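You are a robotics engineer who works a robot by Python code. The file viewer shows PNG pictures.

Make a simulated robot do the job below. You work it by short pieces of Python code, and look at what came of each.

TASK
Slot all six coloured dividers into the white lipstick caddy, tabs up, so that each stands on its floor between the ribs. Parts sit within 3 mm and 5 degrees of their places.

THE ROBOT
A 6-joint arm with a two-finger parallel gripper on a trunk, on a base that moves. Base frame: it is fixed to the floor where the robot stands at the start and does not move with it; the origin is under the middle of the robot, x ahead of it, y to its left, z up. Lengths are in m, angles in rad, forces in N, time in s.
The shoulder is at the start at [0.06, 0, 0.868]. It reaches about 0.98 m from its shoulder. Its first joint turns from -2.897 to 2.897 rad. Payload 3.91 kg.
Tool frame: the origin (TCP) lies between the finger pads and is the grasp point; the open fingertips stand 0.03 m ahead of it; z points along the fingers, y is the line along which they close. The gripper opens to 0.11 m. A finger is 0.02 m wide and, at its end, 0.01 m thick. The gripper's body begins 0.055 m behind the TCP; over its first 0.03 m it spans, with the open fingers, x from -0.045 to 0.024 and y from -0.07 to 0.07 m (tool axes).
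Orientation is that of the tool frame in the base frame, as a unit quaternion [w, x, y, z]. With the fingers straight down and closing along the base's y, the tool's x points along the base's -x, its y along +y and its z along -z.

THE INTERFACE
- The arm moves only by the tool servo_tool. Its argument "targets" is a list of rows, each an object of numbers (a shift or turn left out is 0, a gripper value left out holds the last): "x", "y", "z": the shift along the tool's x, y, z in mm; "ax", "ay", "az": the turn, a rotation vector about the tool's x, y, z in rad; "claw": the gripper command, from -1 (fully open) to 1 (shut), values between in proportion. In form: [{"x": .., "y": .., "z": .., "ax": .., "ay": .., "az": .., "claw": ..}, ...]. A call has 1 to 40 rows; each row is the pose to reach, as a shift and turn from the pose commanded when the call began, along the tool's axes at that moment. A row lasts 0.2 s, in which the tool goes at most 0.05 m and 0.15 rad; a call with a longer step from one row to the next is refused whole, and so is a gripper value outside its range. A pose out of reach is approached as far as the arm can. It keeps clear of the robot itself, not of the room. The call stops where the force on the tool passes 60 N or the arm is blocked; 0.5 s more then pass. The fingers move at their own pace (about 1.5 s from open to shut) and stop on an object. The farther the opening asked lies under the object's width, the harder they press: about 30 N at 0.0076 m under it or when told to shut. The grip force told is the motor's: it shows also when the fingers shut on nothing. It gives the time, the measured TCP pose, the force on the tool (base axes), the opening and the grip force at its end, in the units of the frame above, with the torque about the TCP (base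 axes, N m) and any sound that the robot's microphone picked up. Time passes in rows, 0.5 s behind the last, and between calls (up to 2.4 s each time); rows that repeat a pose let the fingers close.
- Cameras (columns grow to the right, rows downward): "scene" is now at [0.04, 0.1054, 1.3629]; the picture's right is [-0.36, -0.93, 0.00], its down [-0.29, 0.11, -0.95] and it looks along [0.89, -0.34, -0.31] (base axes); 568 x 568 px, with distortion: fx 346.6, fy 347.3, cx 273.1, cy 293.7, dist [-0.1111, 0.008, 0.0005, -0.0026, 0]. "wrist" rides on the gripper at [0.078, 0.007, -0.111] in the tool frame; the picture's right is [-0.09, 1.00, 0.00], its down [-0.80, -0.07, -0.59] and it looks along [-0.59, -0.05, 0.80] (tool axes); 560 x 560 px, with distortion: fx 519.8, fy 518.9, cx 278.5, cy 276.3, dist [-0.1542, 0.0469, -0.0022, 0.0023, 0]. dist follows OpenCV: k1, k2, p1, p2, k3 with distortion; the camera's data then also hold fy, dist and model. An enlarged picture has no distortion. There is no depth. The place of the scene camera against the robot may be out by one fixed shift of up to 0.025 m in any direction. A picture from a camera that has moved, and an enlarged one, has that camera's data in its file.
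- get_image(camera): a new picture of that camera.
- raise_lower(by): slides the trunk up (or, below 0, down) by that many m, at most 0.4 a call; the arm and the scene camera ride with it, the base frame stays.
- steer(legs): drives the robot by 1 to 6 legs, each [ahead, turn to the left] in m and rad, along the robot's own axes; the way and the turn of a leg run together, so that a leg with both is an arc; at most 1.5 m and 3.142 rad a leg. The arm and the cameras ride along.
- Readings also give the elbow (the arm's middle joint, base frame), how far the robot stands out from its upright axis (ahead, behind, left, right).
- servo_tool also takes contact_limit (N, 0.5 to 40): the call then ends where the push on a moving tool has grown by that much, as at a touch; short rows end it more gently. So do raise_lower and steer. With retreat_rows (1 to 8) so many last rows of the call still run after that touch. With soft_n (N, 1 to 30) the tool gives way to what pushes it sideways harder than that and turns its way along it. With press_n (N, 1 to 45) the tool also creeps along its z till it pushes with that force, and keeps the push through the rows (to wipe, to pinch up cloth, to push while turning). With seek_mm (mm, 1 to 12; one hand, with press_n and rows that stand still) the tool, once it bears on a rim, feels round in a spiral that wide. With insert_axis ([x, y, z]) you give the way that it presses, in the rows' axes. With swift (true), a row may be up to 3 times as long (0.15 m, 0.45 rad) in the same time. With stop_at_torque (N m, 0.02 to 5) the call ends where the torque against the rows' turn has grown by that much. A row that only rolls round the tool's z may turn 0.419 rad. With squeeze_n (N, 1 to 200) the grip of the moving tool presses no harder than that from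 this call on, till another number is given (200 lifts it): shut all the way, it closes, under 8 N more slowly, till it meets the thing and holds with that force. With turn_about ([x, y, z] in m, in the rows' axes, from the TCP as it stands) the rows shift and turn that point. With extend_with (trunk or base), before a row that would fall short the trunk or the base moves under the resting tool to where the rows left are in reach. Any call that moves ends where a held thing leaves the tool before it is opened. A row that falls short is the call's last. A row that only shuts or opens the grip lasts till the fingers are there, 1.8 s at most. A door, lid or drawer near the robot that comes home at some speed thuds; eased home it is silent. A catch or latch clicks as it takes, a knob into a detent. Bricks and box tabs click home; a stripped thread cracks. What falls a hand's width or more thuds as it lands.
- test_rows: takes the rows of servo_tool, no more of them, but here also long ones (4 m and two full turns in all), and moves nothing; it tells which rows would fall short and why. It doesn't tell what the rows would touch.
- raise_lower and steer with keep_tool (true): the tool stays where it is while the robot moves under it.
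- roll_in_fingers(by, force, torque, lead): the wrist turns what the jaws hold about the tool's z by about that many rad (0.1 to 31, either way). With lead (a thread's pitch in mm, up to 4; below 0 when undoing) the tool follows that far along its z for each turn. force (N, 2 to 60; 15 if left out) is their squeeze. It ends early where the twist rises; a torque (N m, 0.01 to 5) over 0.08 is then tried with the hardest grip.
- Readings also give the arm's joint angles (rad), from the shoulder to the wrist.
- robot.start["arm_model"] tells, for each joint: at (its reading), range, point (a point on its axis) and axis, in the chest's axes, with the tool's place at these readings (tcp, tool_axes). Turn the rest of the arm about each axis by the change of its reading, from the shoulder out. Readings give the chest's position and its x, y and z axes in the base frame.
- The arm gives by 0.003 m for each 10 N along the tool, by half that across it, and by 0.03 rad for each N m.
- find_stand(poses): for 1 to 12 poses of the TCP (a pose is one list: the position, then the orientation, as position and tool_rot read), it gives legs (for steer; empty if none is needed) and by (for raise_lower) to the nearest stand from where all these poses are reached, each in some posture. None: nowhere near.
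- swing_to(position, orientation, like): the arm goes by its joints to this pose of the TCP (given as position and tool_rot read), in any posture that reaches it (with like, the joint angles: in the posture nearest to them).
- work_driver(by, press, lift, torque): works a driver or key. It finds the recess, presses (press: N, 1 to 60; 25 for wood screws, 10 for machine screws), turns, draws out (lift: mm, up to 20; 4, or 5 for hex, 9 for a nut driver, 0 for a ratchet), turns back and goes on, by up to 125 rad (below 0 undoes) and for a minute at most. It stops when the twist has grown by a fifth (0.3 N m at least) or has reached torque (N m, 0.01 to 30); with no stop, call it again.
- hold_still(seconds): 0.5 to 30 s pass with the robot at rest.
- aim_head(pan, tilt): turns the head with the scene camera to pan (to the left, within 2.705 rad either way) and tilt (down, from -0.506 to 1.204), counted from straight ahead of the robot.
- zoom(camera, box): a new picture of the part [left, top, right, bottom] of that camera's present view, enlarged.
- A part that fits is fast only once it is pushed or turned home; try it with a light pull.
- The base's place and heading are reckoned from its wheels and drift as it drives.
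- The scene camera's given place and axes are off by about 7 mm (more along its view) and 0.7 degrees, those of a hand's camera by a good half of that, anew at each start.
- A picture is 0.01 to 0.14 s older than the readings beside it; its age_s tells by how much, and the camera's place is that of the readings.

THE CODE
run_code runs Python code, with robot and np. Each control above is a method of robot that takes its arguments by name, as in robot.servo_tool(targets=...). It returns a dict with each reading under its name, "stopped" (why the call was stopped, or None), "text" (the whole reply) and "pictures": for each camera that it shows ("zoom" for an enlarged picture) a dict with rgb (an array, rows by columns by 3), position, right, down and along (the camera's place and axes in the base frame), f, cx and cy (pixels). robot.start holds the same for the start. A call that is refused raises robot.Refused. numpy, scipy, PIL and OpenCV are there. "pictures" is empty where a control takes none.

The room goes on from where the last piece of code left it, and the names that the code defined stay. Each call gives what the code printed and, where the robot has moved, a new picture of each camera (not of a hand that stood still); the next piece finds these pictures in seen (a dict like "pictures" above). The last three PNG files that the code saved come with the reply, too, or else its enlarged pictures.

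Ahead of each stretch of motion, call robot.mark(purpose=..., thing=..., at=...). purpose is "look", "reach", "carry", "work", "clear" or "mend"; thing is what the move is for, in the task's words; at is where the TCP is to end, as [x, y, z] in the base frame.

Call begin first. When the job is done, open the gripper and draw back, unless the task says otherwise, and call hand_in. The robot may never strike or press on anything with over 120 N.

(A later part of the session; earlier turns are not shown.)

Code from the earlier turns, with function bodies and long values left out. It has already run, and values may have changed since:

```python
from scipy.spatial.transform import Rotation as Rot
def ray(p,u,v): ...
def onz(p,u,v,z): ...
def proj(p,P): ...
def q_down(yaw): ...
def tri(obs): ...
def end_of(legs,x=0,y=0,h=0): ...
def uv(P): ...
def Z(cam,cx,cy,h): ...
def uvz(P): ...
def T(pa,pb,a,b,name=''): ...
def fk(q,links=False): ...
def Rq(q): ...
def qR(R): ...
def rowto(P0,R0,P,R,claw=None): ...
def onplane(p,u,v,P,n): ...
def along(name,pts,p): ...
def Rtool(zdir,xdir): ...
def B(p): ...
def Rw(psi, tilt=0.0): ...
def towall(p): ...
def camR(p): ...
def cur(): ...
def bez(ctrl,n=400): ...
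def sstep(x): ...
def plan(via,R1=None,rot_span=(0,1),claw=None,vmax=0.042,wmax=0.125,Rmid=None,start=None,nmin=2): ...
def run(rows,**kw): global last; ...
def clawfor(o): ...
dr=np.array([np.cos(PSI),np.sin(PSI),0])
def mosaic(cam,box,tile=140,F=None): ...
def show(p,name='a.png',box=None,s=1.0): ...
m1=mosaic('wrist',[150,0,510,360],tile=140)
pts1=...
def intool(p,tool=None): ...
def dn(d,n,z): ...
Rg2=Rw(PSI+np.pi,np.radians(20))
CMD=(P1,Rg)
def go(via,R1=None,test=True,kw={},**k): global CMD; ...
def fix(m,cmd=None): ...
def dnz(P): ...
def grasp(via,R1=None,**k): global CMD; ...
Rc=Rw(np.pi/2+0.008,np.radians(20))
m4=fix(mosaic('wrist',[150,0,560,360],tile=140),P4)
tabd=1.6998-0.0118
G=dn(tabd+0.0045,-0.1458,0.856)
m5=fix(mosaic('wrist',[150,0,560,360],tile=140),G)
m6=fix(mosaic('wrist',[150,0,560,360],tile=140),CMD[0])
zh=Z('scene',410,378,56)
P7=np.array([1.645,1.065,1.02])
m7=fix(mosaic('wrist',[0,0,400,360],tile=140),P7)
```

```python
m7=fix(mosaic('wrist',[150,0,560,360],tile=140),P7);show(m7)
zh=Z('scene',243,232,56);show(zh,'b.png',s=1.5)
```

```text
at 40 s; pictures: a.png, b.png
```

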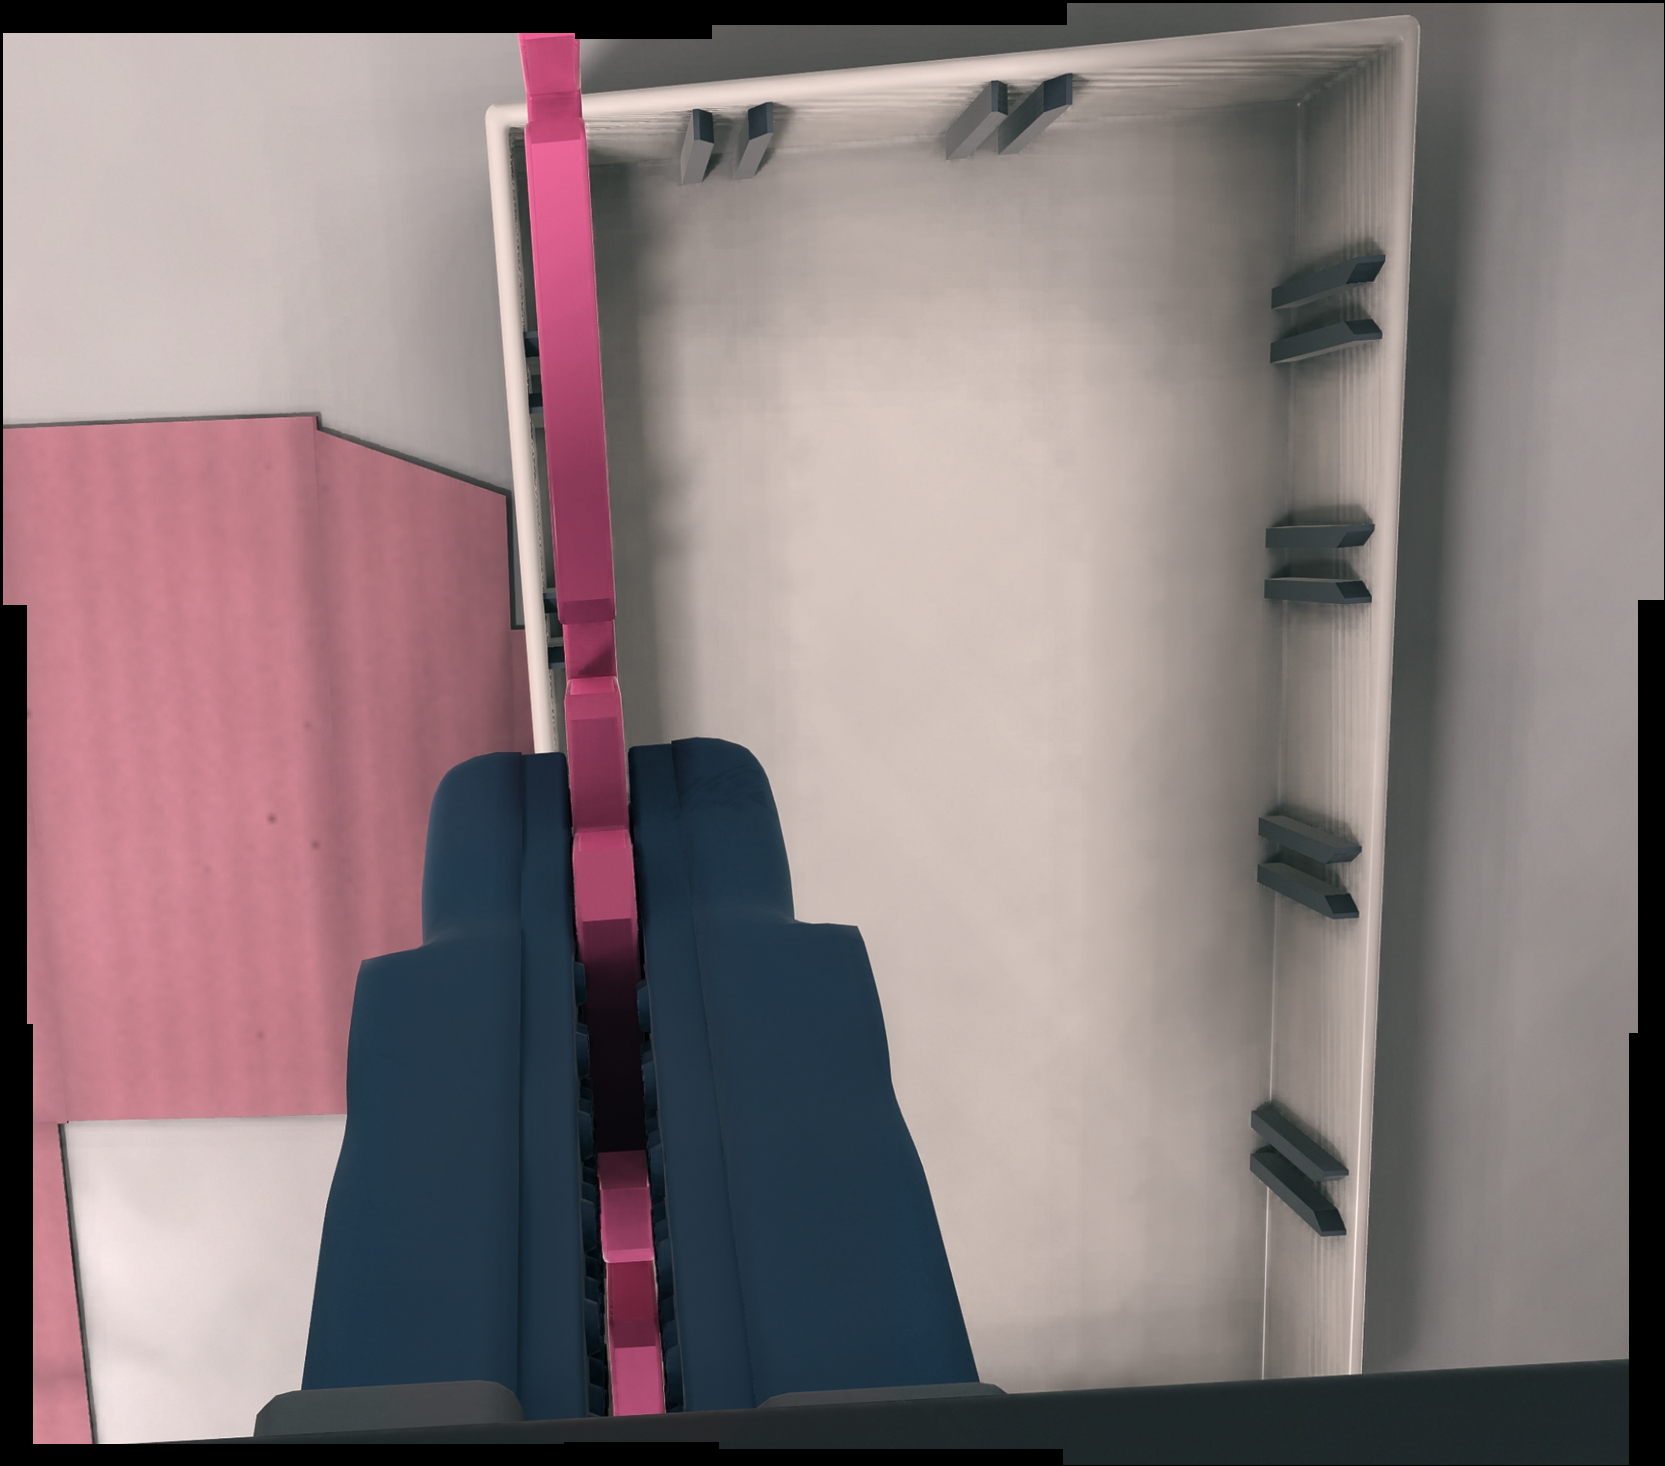

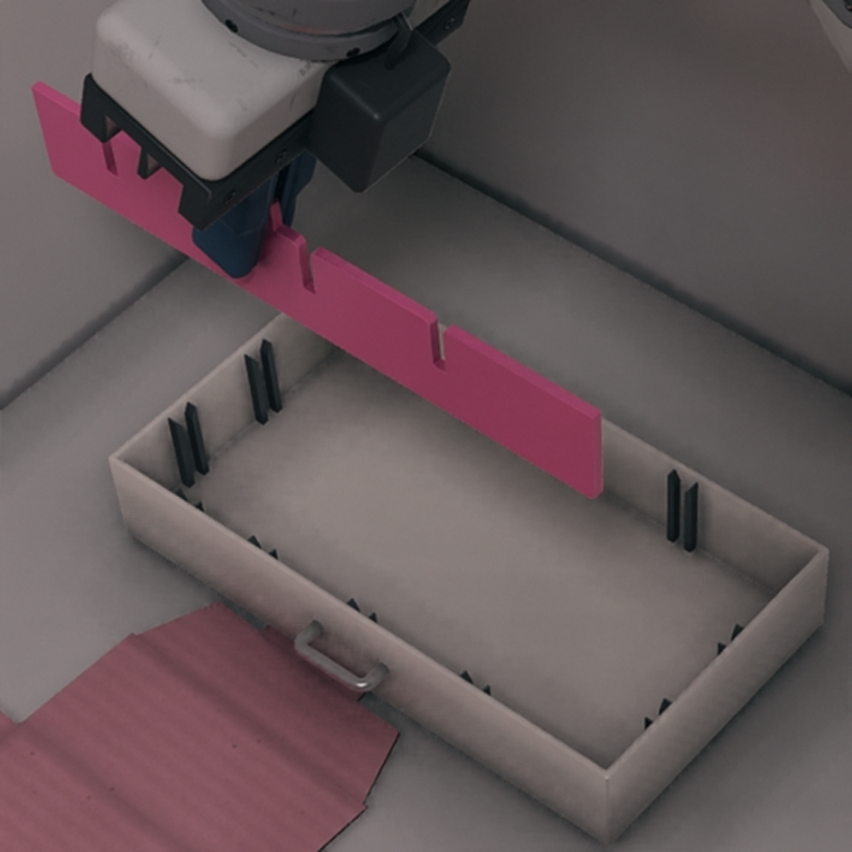

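```python
from scipy.optimize import least_squares
ZT=0.8447
o=onz(m1,455,30,ZT)
a=np.array([(onz(m1,*p,ZT)-o)@dr for p in [(470,222),(475,265),(489,443),(493,490),(513,718),(517,756),(539,1003),(541,1042),(565,1317)]]);print(a,(a[0:8:2]+a[1:8:2])/2)
print('short',np.linalg.norm(onz(m4,1541,353,ZT)-onz(m4,1492,1201,ZT)),np.linalg.norm(onz(m4,1124,391,ZT)-onz(m4,1123,1226,ZT)))
# caddy frame: origin inner front-left corner on the floor, x to the back, y to the left (inside is y<0)
obs7=[]
for i,(a_,b_) in enumerate([((1385,255),(1382,337)),((1374,524),(1371,601)),((1361,847),(1358,917)),((1348,1170),(1346,1234))]):
    obs7+=[(('B',i,1,'tw'),a_),(('B',i,-1,'tw'),b_)]
obs7+=[(('B',0,1,'ti'),(1364,256)),(('B',0,-1,'ti'),(1361,338)),(('B',1,1,'ti'),(1354,524)),(('B',1,-1,'ti'),(1351,602)),(('B',2,-1,'ti'),(1339,918)),(('B',3,-1,'ti'),(1327,1235))]
for i,q in enumerate([[(1272,289),(1271,308),(1271,343),(1270,362)],[(1266,528),(1266,547),(1265,580),(1265,598)],[(1259,818),(1259,835),(1258,865),(1258,881)],[(1252,1111),(1252,1126),(1251,1154),(1250,1170)]]):
    obs7+=[(('B',i,1,'bo'),q[0]),(('B',i,1,'bi'),q[1]),(('B',i,-1,'bi'),q[2]),(('B',i,-1,'bo'),q[3])]
obs7+=[(('L',0,-1,'tw'),(693,110)),(('L',0,-1,'ti'),(694,133)),(('L',0,1,'tw'),(773,103)),(('L',0,1,'ti'),(773,126)),(('L',1,-1,'tw'),(994,82)),(('L',1,-1,'ti'),(994,105)),(('L',1,1,'tw'),(1072,74)),(('L',1,1,'ti'),(1072,98)),
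 (('L',0,-1,'bo'),(681,184)),(('L',0,-1,'bi'),(700,182)),(('L',0,1,'bi'),(734,179)),(('L',0,1,'bo'),(753,177)),(('L',1,-1,'bo'),(946,159)),(('L',1,-1,'bi'),(965,157)),(('L',1,1,'bi'),(999,154)),(('L',1,1,'bo'),(1017,152)),
 (('F',0,1,'tw'),(525,332)),(('F',0,-1,'tw'),(531,414)),(('F',1,-1,'tw'),(549,670))]
def cpt(g,k):
    w,i,s,t=k;half=g['gap']/2+(0 if t in('bi','ci') else g['rw']);dep=0 if t=='tw' else g['rd'];z=g['h'] if t[0]=='t' else 0
    if w=='B':return [g['W']-dep,-g['s'][i]+s*half,z]
    if w=='F':return [dep,-g['s'][i]+s*half,z]
    if w=='L':return [g['l'][i]+s*half,-dep,z]
    if w=='R':return [g['l'][i]+s*half,-g['L']+dep,z]
S14=(a[6]+a[7]-a[0]-a[1])/2
def unp(x): return dict(W=x[0],s=[x[1],x[2],x[3],x[1]+S14],l=[x[4],x[5]],gap=x[6],rw=x[7],rd=x[8],h=x[9],L=0.232)
def res(x):
    g=unp(x[6:]);X=np.array([cpt(g,k) for k,_ in obs7])@Rot.from_rotvec(x[3:6]).as_matrix().T+x[:3]
    return (proj(m7,X)-np.array([p for _,p in obs7])).ravel()
f=least_squares(res,[1.64,1.16,0.81,0,0,0,0.124,0.033,0.07,0.117,0.032,0.073,0.0055,0.003,0.003,0.034],x_scale=0.01)
GEO=unp(f.x[6:]);print(f.x[:6],{k:np.round(v,4) for k,v in GEO.items()},np.std(f.fun))
cad7=f.x[:6]
print(m7['P'],Rot.from_matrix(m7['R']@Rc.T).as_rotvec(),Rot.from_matrix(m5['R']@Rg2.T).as_rotvec(),Rot.from_matrix(m6['R']@Rg2.T).as_rotvec())
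for p in [(555,140),(586,600),(595,718),(627,1252),(636,1346)]: print(dnz(onz(m5,*p,ZT)))
Rk=Rot.from_rotvec(cad7[3:]).as_matrix()
for hh in (0.036,0.038,0.04):print([Rk.T@(onplane(m7,*p,cad7[:3]+Rk@[0,0,hh],Rk[:,2])-cad7[:3]) for p in [(486,105),(1420,14),(509,126),(1400,38)]])
```

```text
[0.0295 0.0363 0.0653 0.0732 0.113  0.1199 0.1664 0.174  0.2305] [0.0329 0.0693 0.1164 0.1702]
short 0.12300273280296786 0.12299007973088251
[ 1.6368  1.158   0.8086 -0.0034  0.0023  0.0089] {'W': np.float64(0.1228), 's': array([0.0324, 0.0692, 0.1171, 0.1697]), 'l': array([0.0317, 0.0736]), 'gap': np.float64(0.0053), 'rw': np.float64(0.0029), 'rd': np.float64(0.0031), 'h': np.float64(0.0375), 'L': np.float64(0.232)} 0.9776258608251823
[1.6437 1.0655 1.0202] [ 0.0018 -0.0012  0.0029] [-0.0003 -0.0023  0.0004] [ 0.0014  0.0009 -0.0011]
[ 1.6316 -0.1449  0.8447]
[ 1.6608 -0.1449  0.8447]
[ 1.669  -0.1449  0.8447]
[ 1.7094 -0.1452  0.8447]
[ 1.7173 -0.145   0.8447]
[array([-0.0031,  0.0035,  0.036 ]), array([0.127 , 0.0037, 0.036 ]), array([-0.    ,  0.0005,  0.036 ]), array([0.1244, 0.001 , 0.036 ])]
[array([-0.003 ,  0.0031,  0.038 ]), array([0.1262, 0.0033, 0.038 ]), array([-0.    ,  0.0002,  0.038 ]), array([0.1236, 0.0006, 0.038 ])]
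[array([-0.003 ,  0.0027,  0.04  ]), array([0.1254, 0.0029, 0.04  ]), array([ 0.    , -0.0002,  0.04  ]), array([0.1228, 0.0002, 0.04  ])]
at 40 s; pictures: none, as the robot has not moved
```

```python
def centerline(m,rows_,xs,col):
    im=m['rgb'].astype(float);R_,G_,B_=im[...,0],im[...,1],im[...,2];S=R_+G_+B_+1
    sc={'pi':(R_-G_)/S,'te':(G_+B_-2*R_)/S/2-np.abs(B_-G_)/S,'pu':(B_+R_-2*G_)/S/2,'ye':(R_+G_-2*B_)/S/2}[col];out=[]
    for y in rows_:
        x0=int(xs(y));v=sc[y-2:y+3].mean(0);th=0.5*v[x0-5:x0+6].mean()
        l=x0
        while v[l]>th and l>x0-80:l-=1
        r_=x0
        while v[r_]>th and r_<x0+80:r_+=1
        out.append((l+(th-v[l])/(v[l+1]-v[l]),r_-(th-v[r_])/(v[r_-1]-v[r_]),y))
    return np.array(out)
xs=lambda y:555+(y-140)*(636-555)/(1346-140)
cl=centerline(m7,[160,250,350,450,580,740,1220,1360,1400],xs,'pi');print(cl)
X=np.array([dnz(onz(m5,(a+b)/2,y,ZT)) for a,b,y in cl]);print(X);sl=np.polyfit(X[:,0],X[:,1],1);print(sl)
def Tm(R,P): M=np.eye(4);M[:3,:3]=R;M[:3,3]=P;return M
def Rz(a): return Rot.from_euler('z',a).as_matrix()
# divider frame: x toward the far end (in the rack), origin on the top edge at the reference notch
Tdiv=np.linalg.inv(Tm(m5['R'],m5['P']))@Tm(Rz(np.arctan2(dr[1],dr[0])+sl[0]),dn(1.6649,np.polyval(sl,1.6649),ZT))
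Tcad=Tm(Rz(cad7[5]),cad7[:3])
def target(Tcad,Tdiv,xy,yaw,ztop):
    M=Tcad@Tm(Rz(yaw),[xy[0],xy[1],ztop])@np.linalg.inv(Tdiv);return M[:3,3],M[:3,:3]
Pt,Rt=target(Tcad,Tdiv,(GEO['l'][0],-GEO['s'][1]),-np.pi/2,0.04+0.006+0.0355)
print(Pt,Rot.from_matrix(Rt@Rc.T).as_rotvec())
r=go([Pt+[0,0,0.06],Pt],Rt,vmax=0.025)
m8=fix(mosaic('wrist',[0,0,560,360],tile=140),Pt);show(m8,s=0.8)
zh=Z('scene',249,243,54);show(zh,'b.png',s=1.5)
```

```text
[[ 524.6976  587.4496  160.    ]
 [ 530.9533  592.8619  250.    ]
 [ 537.5659  598.9248  350.    ]
 [ 545.9278  604.9323  450.    ]
 [ 554.6461  613.0028  580.    ]
 [ 566.5747  623.0113  740.    ]
 [ 598.8286  652.3212 1220.    ]
 [ 609.5099  661.2299 1360.    ]
 [ 611.4798  663.632  1400.    ]]
[[ 1.6328 -0.1449  0.8447]
 [ 1.6382 -0.1449  0.8447]
 [ 1.6445 -0.145   0.8447]
 [ 1.6509 -0.1449  0.8447]
 [ 1.6595 -0.145   0.8447]
 [ 1.6705 -0.145   0.8447]
 [ 1.7068 -0.1452  0.8447]
 [ 1.7184 -0.1452  0.8447]
 [ 1.7219 -0.1452  0.8447]]
[-0.0033 -0.1395]
[1.6694 1.0616 0.9007] [-0.002   0.0011  0.0067]
rows 7 stopped None P [1.6684 1.0629 0.9003] F [-0.2604  0.3197  0.1   ] T [0.05   0.0001 0.01  ] open 0.0033 29.7 q [-0.836, 1.044, 0.0, 1.307, 0.358, 0.513, 2.327] chest 1.1569 {}
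at 42 s; pictures: scene, wrist, a.png, b.png
```

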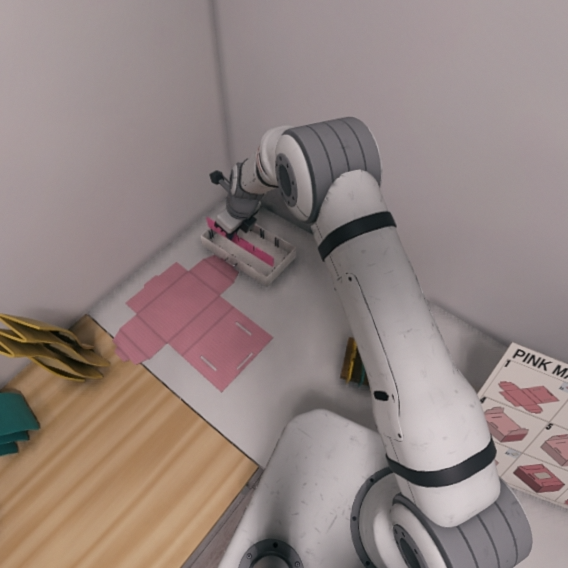

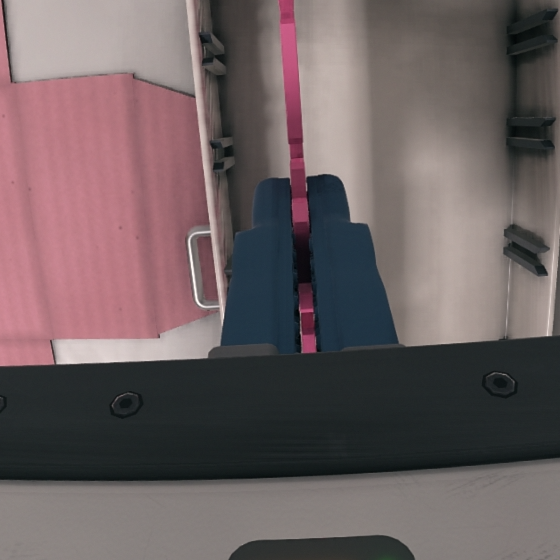

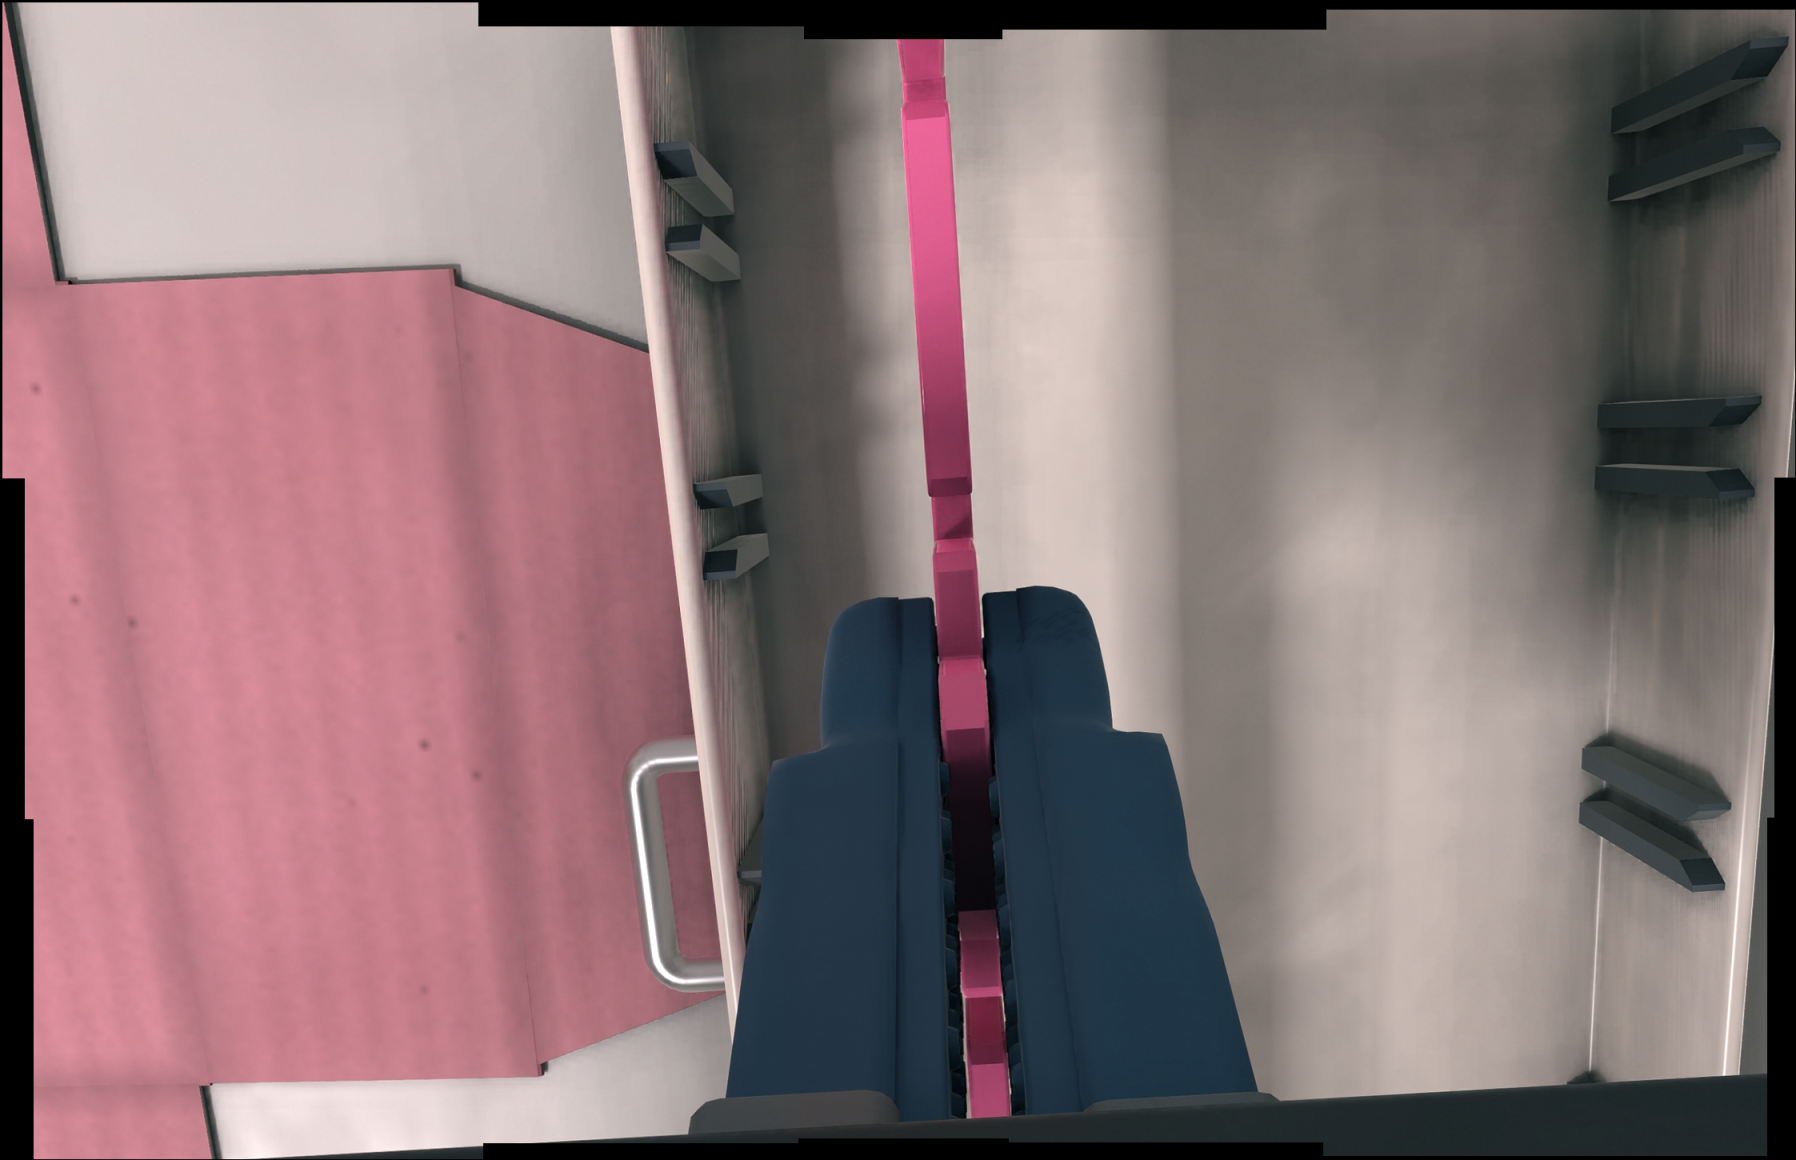

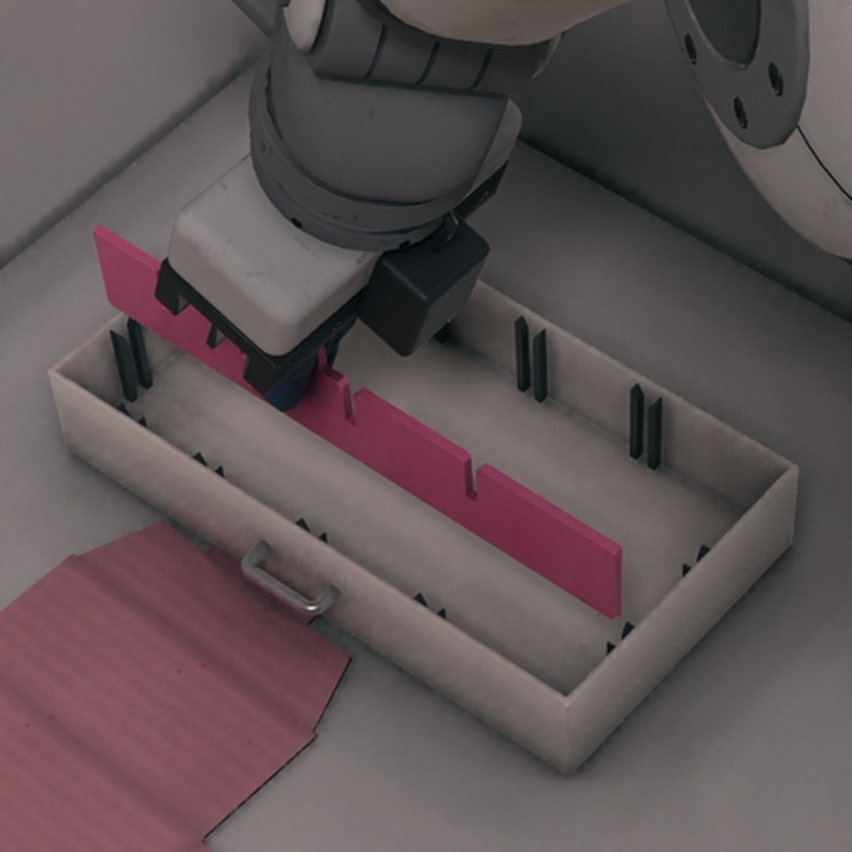

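```python
def sc(obs,s,off=(0,0)): return [(k,((p[0]+.5)/s-.5+off[0],(p[1]+.5)/s-.5+off[1])) for k,p in obs]
obs8=sc([(('F',0,1,'tw'),(656,143)),(('F',0,1,'ti'),(689,141)),(('F',0,-1,'tw'),(668,250)),(('F',0,-1,'ti'),(700,248)),(('F',0,1,'bi'),(734,213)),(('F',0,-1,'bo'),(741,280)),
(('F',1,1,'tw'),(694,484)),(('F',1,-1,'tw'),(705,580)),(('F',1,-1,'ti'),(736,578)),(('F',1,1,'bo'),(761,474)),(('F',1,-1,'bi'),(767,533)),
(('B',0,1,'tw'),(1788,36)),(('B',0,-1,'tw'),(1780,151)),(('B',1,1,'tw'),(1761,395)),(('B',1,-1,'tw'),(1753,496)),(('B',2,1,'tw'),(1731,803)),(('B',2,-1,'tw'),(1724,889)),(('B',2,-1,'ti'),(1694,891)),
(('B',0,1,'bo'),(1613,108)),(('B',0,-1,'bo'),(1608,201)),(('B',1,1,'bo'),(1599,404)),(('B',1,-1,'bo'),(1595,489)),(('B',2,1,'bo'),(1583,748)),(('B',2,-1,'bo'),(1579,822))],0.8)
def fitcad(m,obs,g=None,x0=None,wr=100):
    g=g or GEO;X0=np.array([cpt(g,k) for k,_ in obs]);uv_=np.array([p for _,p in obs])
    f=least_squares(lambda x:np.r_[(proj(m,X0@Rot.from_rotvec(x[3:6]).as_matrix().T+x[:3])-uv_).ravel(),x[3:5]*wr],cad7 if x0 is None else x0,x_scale=0.01,loss='soft_l1',f_scale=1.5)
    print('cad',f.x,'rms',np.std(f.fun).round(2),'max',np.abs(f.fun).max().round(1));return f.x
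def resj(x):
    g=unp(x[12:]);o=[]
    for m,ob,y in ((m7,obs7,x[:6]),(m8,obs8,x[6:12])):
        X=np.array([cpt(g,k) for k,_ in ob])@Rot.from_rotvec(y[3:6]).as_matrix().T+y[:3]
        o.append((proj(m,X)-np.array([p for _,p in ob])).ravel())
    return np.concatenate(o)
f=least_squares(resj,np.r_[cad7,cad7,0.124,0.033,0.07,0.117,0.032,0.073,0.0055,0.003,0.003,0.034],x_scale=0.01)
GEO=unp(f.x[12:]);print(f.x[:6],f.x[6:12],{k:np.round(v,4) for k,v in GEO.items()},np.std(f.fun))
cad8=f.x[6:12]
def Tc(x): return Tm(Rot.from_rotvec(x[3:6]).as_matrix(),x[:3])
M=np.linalg.inv(Tc(cad8))@Tm(m8['R'],m8['P'])@Tdiv
print(M[:3,3],Rot.from_matrix(M[:3,:3]@Rz(np.pi/2)).as_rotvec())
for e in (-0.0693,0.2305-0.0693): print((M@[e,0,-0.034,1])[:3])
# scene check
zs8=towall(zh)
obs_s=sc([(('L',0,-1,'tw'),(110,330)),(('B',2,1,'tw'),(522,316)),(('B',2,-1,'tw'),(546,328)),(('B',3,1,'tw'),(637,383)),(('B',3,-1,'tw'),(661,397)),(('R',1,1,'ti'),(703,544)),(('R',1,-1,'ti'),(684,563)),(('R',0,1,'ti'),(628,622)),(('R',0,-1,'ti'),(609,642)),(('F',3,1,'ti'),(420,592)),(('F',3,-1,'ti'),(444,609)),(('F',2,1,'ti'),(302,518)),(('F',2,-1,'ti'),(326,532)),(('F',1,1,'ti'),(199,452)),(('F',1,-1,'ti'),(222,466)),(('F',0,1,'ti'),(123,403)),(('F',0,-1,'ti'),(144,417)),(('B',3,-1,'bo'),(655,470)),(('B',2,-1,'bo'),(541,402)),(('L',0,-1,'bo'),(131,402))],1.5)
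cs=fitcad(zs8,obs_s)
for e,z in ((-0.0693,0),(-0.0693,-0.031),(0.1612,0),(0.1612,-0.031)):
    print(proj(zs8,(Tc(cs)@M@[e,-0.0018,z,1])[:3])*1.5)
```

```text
[ 1.6368  1.1582  0.8093 -0.0022  0.0038  0.0091] [1.6374 1.1584 0.8073 0.0009 0.0008 0.0091] {'W': np.float64(0.1229), 's': array([0.0326, 0.0694, 0.1173, 0.1699]), 'l': array([0.0316, 0.0735]), 'gap': np.float64(0.0053), 'rw': np.float64(0.0029), 'rd': np.float64(0.0034), 'h': np.float64(0.0368), 'L': np.float64(0.232)} 1.1216253719998872
[ 0.0299 -0.0684  0.0821] [ 0.0017 -0.0008 -0.003 ]
[0.0301 0.001  0.0482]
[ 0.0294 -0.2295  0.0478]
cad [ 1.64    1.1566  0.8178 -0.0027  0.0011  0.0072] rms 0.78 max 1.8
[[ 92.9151 233.9402]]
[[107.1348 296.8896]]
[[614.2314 557.052 ]]
[[614.3307 615.9625]]
at 42 s; pictures: none, as the robot has not moved
```

```python
def insert(dxy,dyaw,steps,limit=4,drot=None):
    global CMD
    P0,R0=CMD;R1=Rz(dyaw)@R0
    if drot is not None:R1=Rot.from_rotvec(drot).as_matrix()@R1
    zs=np.cumsum(steps)/1000
    rows=[rowto(P0,R0,P0+[dxy[0],dxy[1],-z],R1) for z in zs];rows+=[dict(rows[-1])]*2
    r=run(rows,contact_limit=limit)
    CMD=(P0+[dxy[0],dxy[1],-zs[-1]],R1) if r['stopped'] is None else cur()
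    print(CMD[0]);return r
r=insert((0.0017,-0.001),0.003,[1,2,2,2,2,2,2,2,3,4,4,4,4,4,3,2,1.5,1,1])
m9=fix(mosaic('wrist',[150,0,560,360],tile=140),CMD[0]);show(m9,s=0.8)
zh=Z('scene',249,243,54);show(zh,'b.png',s=1.5)
```

```text
rows 21 stopped None P [1.67   1.0609 0.8529] F [-0.0593 -0.5801  0.7   ] T [ 0.02  0.01 -0.06] open 0.0033 30.0 q [-0.833, 1.129, 0.0, 1.276, 0.403, 0.466, 2.267] chest 1.1569 {'mean force': [0.2, 0.31, -0.4]}
[1.6711 1.0606 0.8542]
at 46 s; pictures: scene, wrist, a.png, b.png
```

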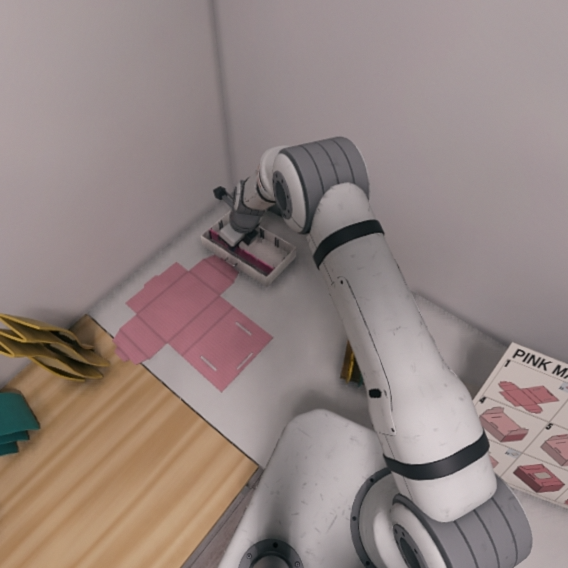

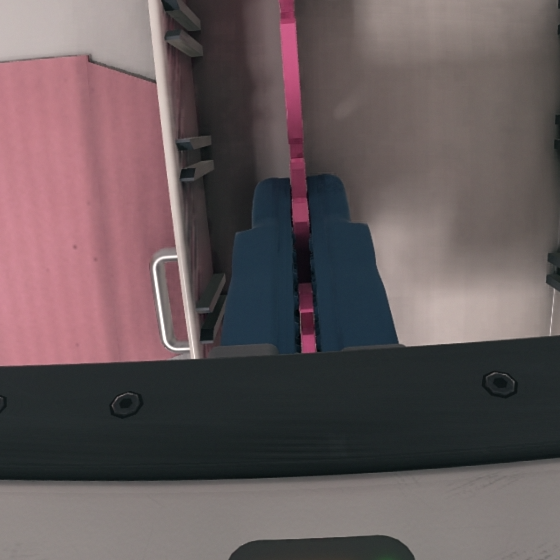

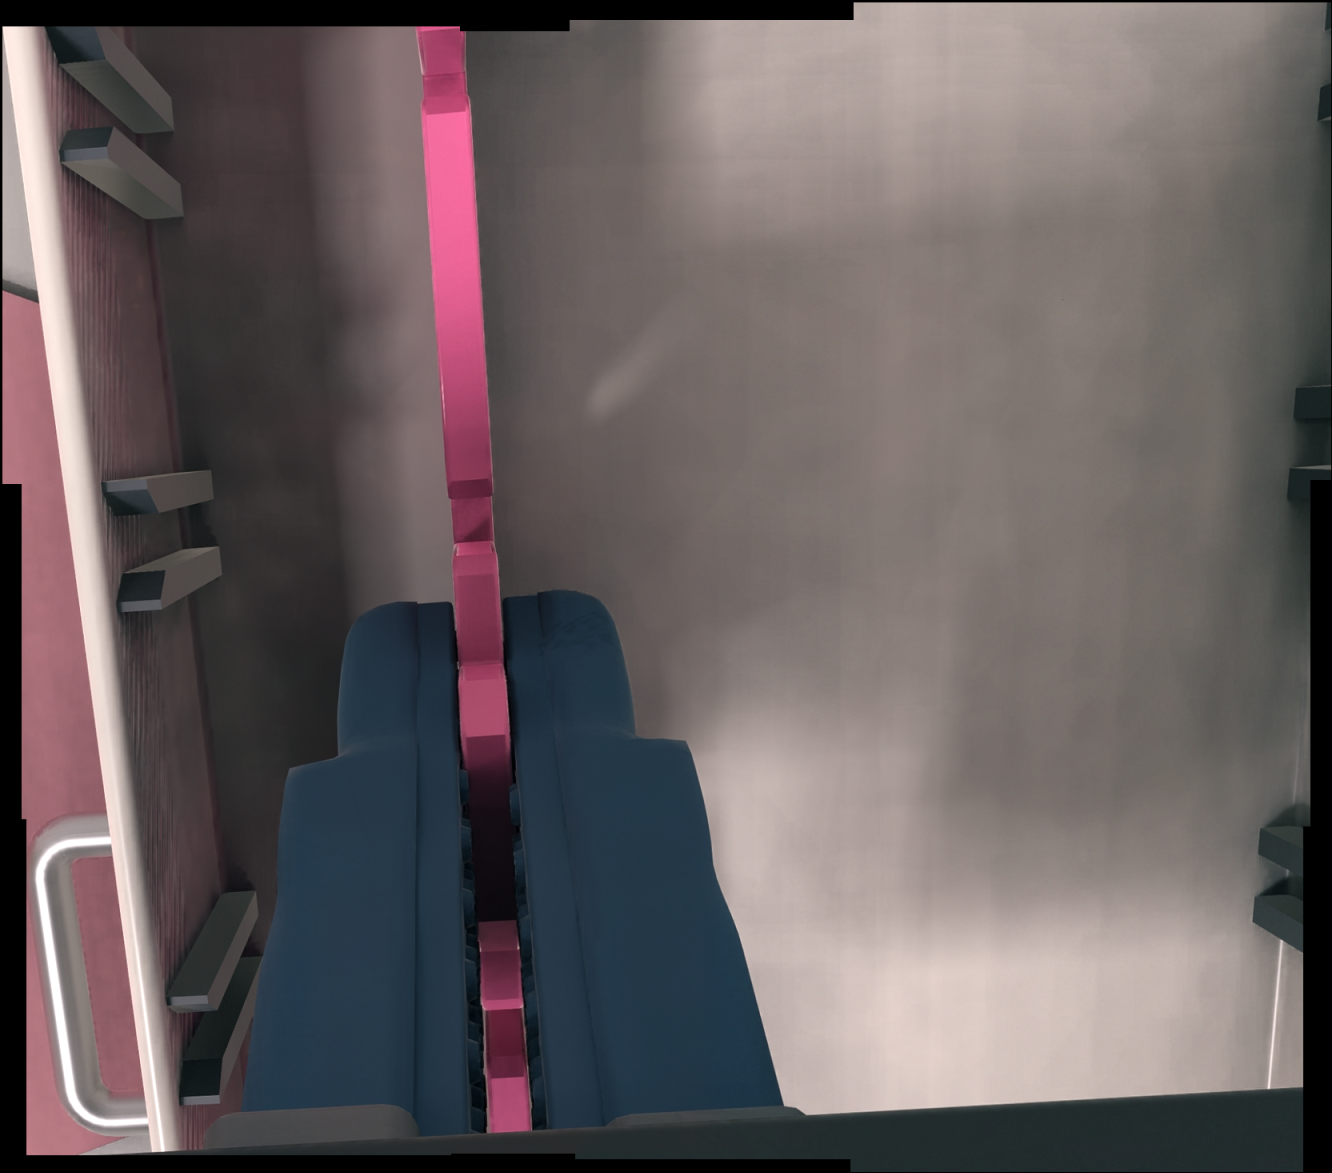

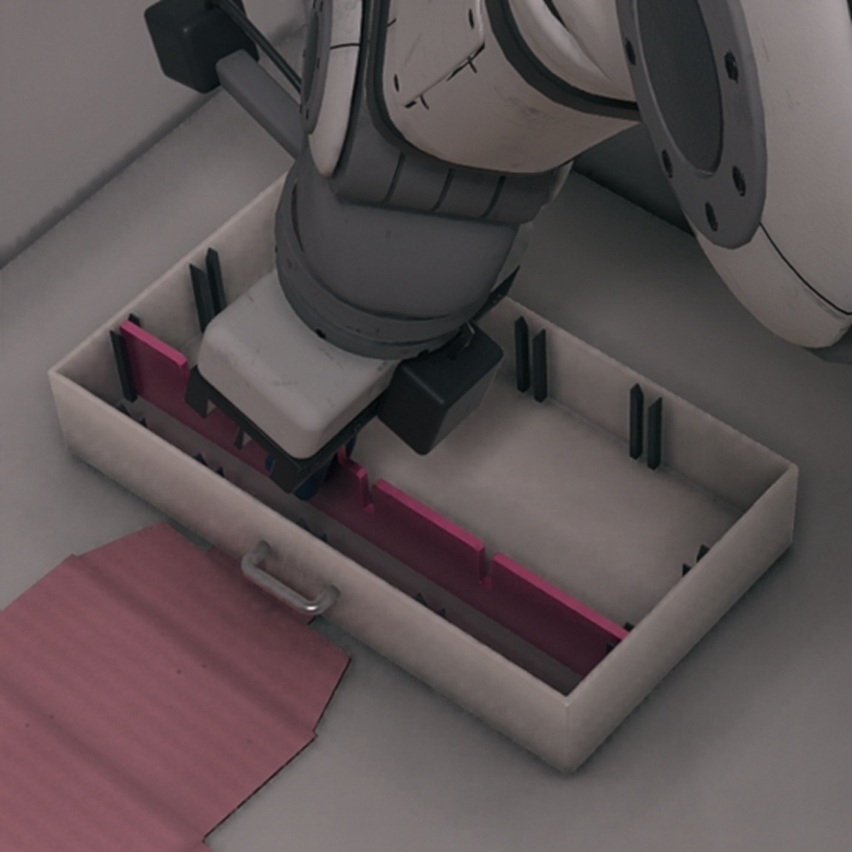

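```python
r=insert((0,0),0,[0.8]*6,limit=2.5)
m10=fix(mosaic('wrist',[150,0,560,360],tile=140),CMD[0])
obs9=sc([(('F',0,-1,'tw'),(61,163)),(('F',0,-1,'ti'),(105,159)),(('F',0,1,'bi'),(174,130)),(('F',0,-1,'bo'),(184,216)),(('F',1,1,'tw'),(103,481)),(('F',1,1,'ti'),(146,478)),(('F',1,-1,'tw'),(120,612)),(('F',1,-1,'ti'),(161,609)),(('F',1,1,'bo'),(211,470)),(('F',1,1,'bi'),(214,498)),(('F',1,-1,'bi'),(219,546)),(('F',1,-1,'bo'),(222,572)),(('F',2,1,'tw'),(169,997)),(('F',2,1,'ti'),(207,995)),(('F',2,-1,'tw'),(183,1104)),(('F',2,-1,'ti'),(219,1102)),(('F',2,1,'bo'),(255,891)),(('B',1,1,'bo'),(1296,388)),(('B',1,1,'bi'),(1294,418)),(('B',1,-1,'bi'),(1290,469)),(('B',1,-1,'bo'),(1287,499)),(('B',2,1,'bo'),(1260,829)),(('B',2,1,'bi'),(1258,854)),(('B',2,-1,'bi'),(1255,897)),(('B',2,-1,'bo'),(1253,922))],0.8)
cad9=fitcad(m9,obs9)
M=np.linalg.inv(Tc(cad9))@Tm(m9['R'],m9['P'])@Tdiv
print(M[:3,3],Rot.from_matrix(M[:3,:3]@Rz(np.pi/2)).as_rotvec(),m9['P'],m10['P'])
zh=Z('scene',249,243,54);show(zh,'b.png',s=1.5)
```

```text
rows 8 stopped stopped in row 5: the force on the tool changed by as much as was asked; the commanded pose now lies on the row's line, as far along as the tool got P [1.6701 1.061  0.8526] F [-0.6406  0.4792  0.8   ] T [-0.0921  0.0439 -0.02  ] open 0.0033 30.2 q [-0.833, 1.131, 0.0, 1.274, 0.398, 0.468, 2.272] chest 1.1569 {}
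[1.6701 1.061  0.8526]
cad [ 1.6373  1.1584  0.8076  0.0015 -0.0011  0.0081] rms 1.55 max 4.8
[ 0.0316 -0.07    0.0356] [0.0015 0.0019 0.0052] [1.6699 1.0611 0.8536] [1.6694 1.061  0.8528]
at 47 s; pictures: scene, wrist, b.png
```

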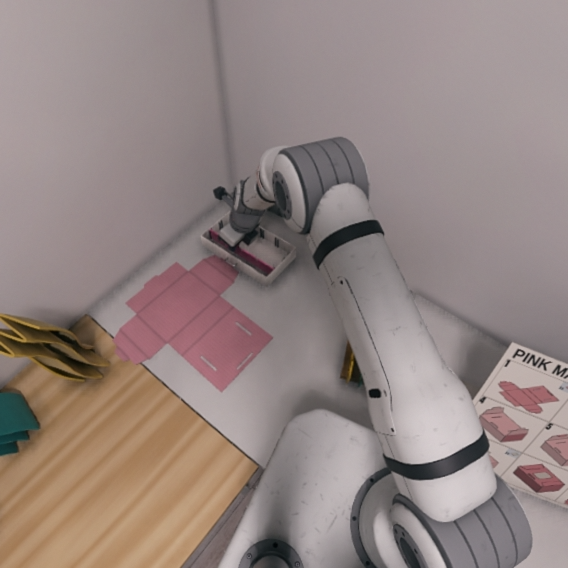

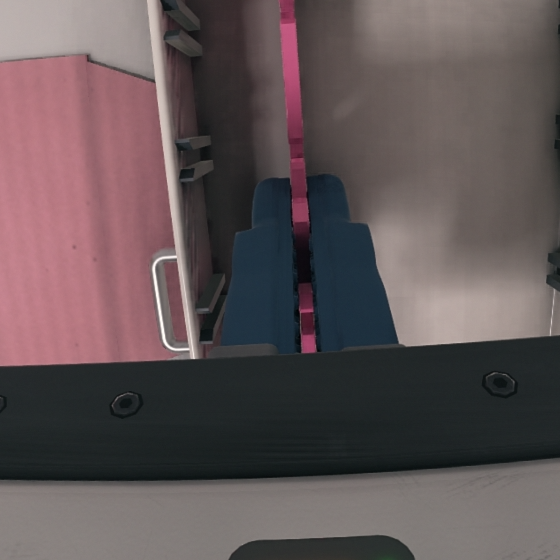

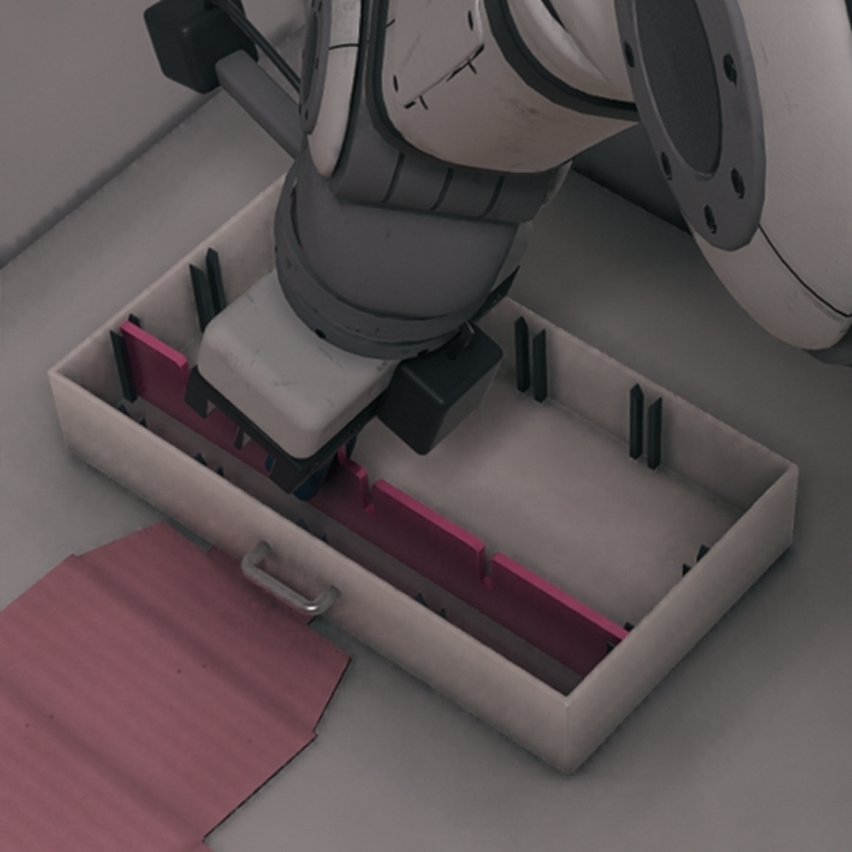

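```python
CMD=(np.array([1.6699,1.0611,0.8528]),Rz(0.003)@Rt)
ends={'t2':[(920,409),(941,1238)],'y2':[(1124,391),(1123,1226)],'t1':[(1332,372),(1307,1214)],'y1':[(1541,353),(1492,1201)]}
RK={k:np.array([dnz(onz(m4,*p,ZT)) for p in v]) for k,v in ends.items()}
for k in RK:print(k,RK[k].ravel())
print([dnz(onz(m1,*pts1[k],ZT)) for k in ('t1n','t1f','y1n','y1f','puf','pin','pif')])
def release(thing,op=0.014,up=0.055):
    global CMD
    P0,R0=CMD
    robot.mark(purpose='clear',thing=thing,at=list(B(P0+[0,0,up])))
    rows=[rowto(P0,R0,P0,R0,clawfor(op))]+plan([P0+[0,0,up]],start=CMD,vmax=0.03,nmin=3)
    r=run(rows);CMD=(P0+[0,0,up],R0) if r['stopped'] is None else cur()
    return r
r=release('pink divider')
zh=Z('scene',249,243,54);show(zh,'c.png')
PS=0.3845
Rg=Rw(PS+np.pi,np.radians(25));G=dn(1.7377,RK['t1'][:,1].mean(),0.8555)
robot.mark(purpose='reach',thing='teal divider',at=list(B(G)))
r=go([CMD[0]+[0,-0.02,0.05],[1.63,0.82,0.98],G+[0,0,0.11],G+[0,0,0.045]],Rg,rot_span=(0.0,0.92),wmax=0.14)
m11=fix(mosaic('wrist',[100,0,510,360],tile=140),CMD[0]);show(m11,s=0.7)
print(CMD[0],m11['P'])
zh=Z('scene',249,243,54);show(zh,'b.png',s=1.5)
```

```text
t2 [ 1.6626 -0.0898  0.8447  1.7856 -0.0895  0.8447]
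y2 [ 1.6626 -0.0617  0.8447  1.7856 -0.0612  0.8447]
t1 [ 1.6625 -0.0333  0.8447  1.7856 -0.033   0.8447]
y1 [ 1.6624 -0.0052  0.8447  1.7854 -0.0048  0.8447]
[array([ 1.6627, -0.0334,  0.8447]), array([ 1.7852, -0.033 ,  0.8447]), array([ 1.6625, -0.0053,  0.8447]), array([ 1.7852, -0.0049,  0.8447]), array([ 1.8393, -0.117 ,  0.8447]), array([ 1.609 , -0.1457,  0.8447]), array([ 1.8395, -0.1452,  0.8447])]
rows 5 stopped None P [1.6704 1.0606 0.9069] F [0.5587 1.0807 0.5   ] T [ 0.022 -0.004 -0.03 ] open 0.0143 0.0 q [-0.833, 1.031, 0.0, 1.309, 0.354, 0.527, 2.323] chest 1.1569 {}
rows 19 stopped None P [1.6239 0.6205 0.8987] F [ 0.1204 -0.3399  0.5   ] T [ 0.012  0.016 -0.03 ] open 0.0143 0.0 q [-0.351, 0.726, 0.0, 2.155, 0.126, 0.696, 0.077] chest 1.1569 {}
[1.6241 0.619  0.9005] [1.624  0.62   0.8992]
at 53 s; pictures: scene, wrist, c.png, a.png, b.png
```

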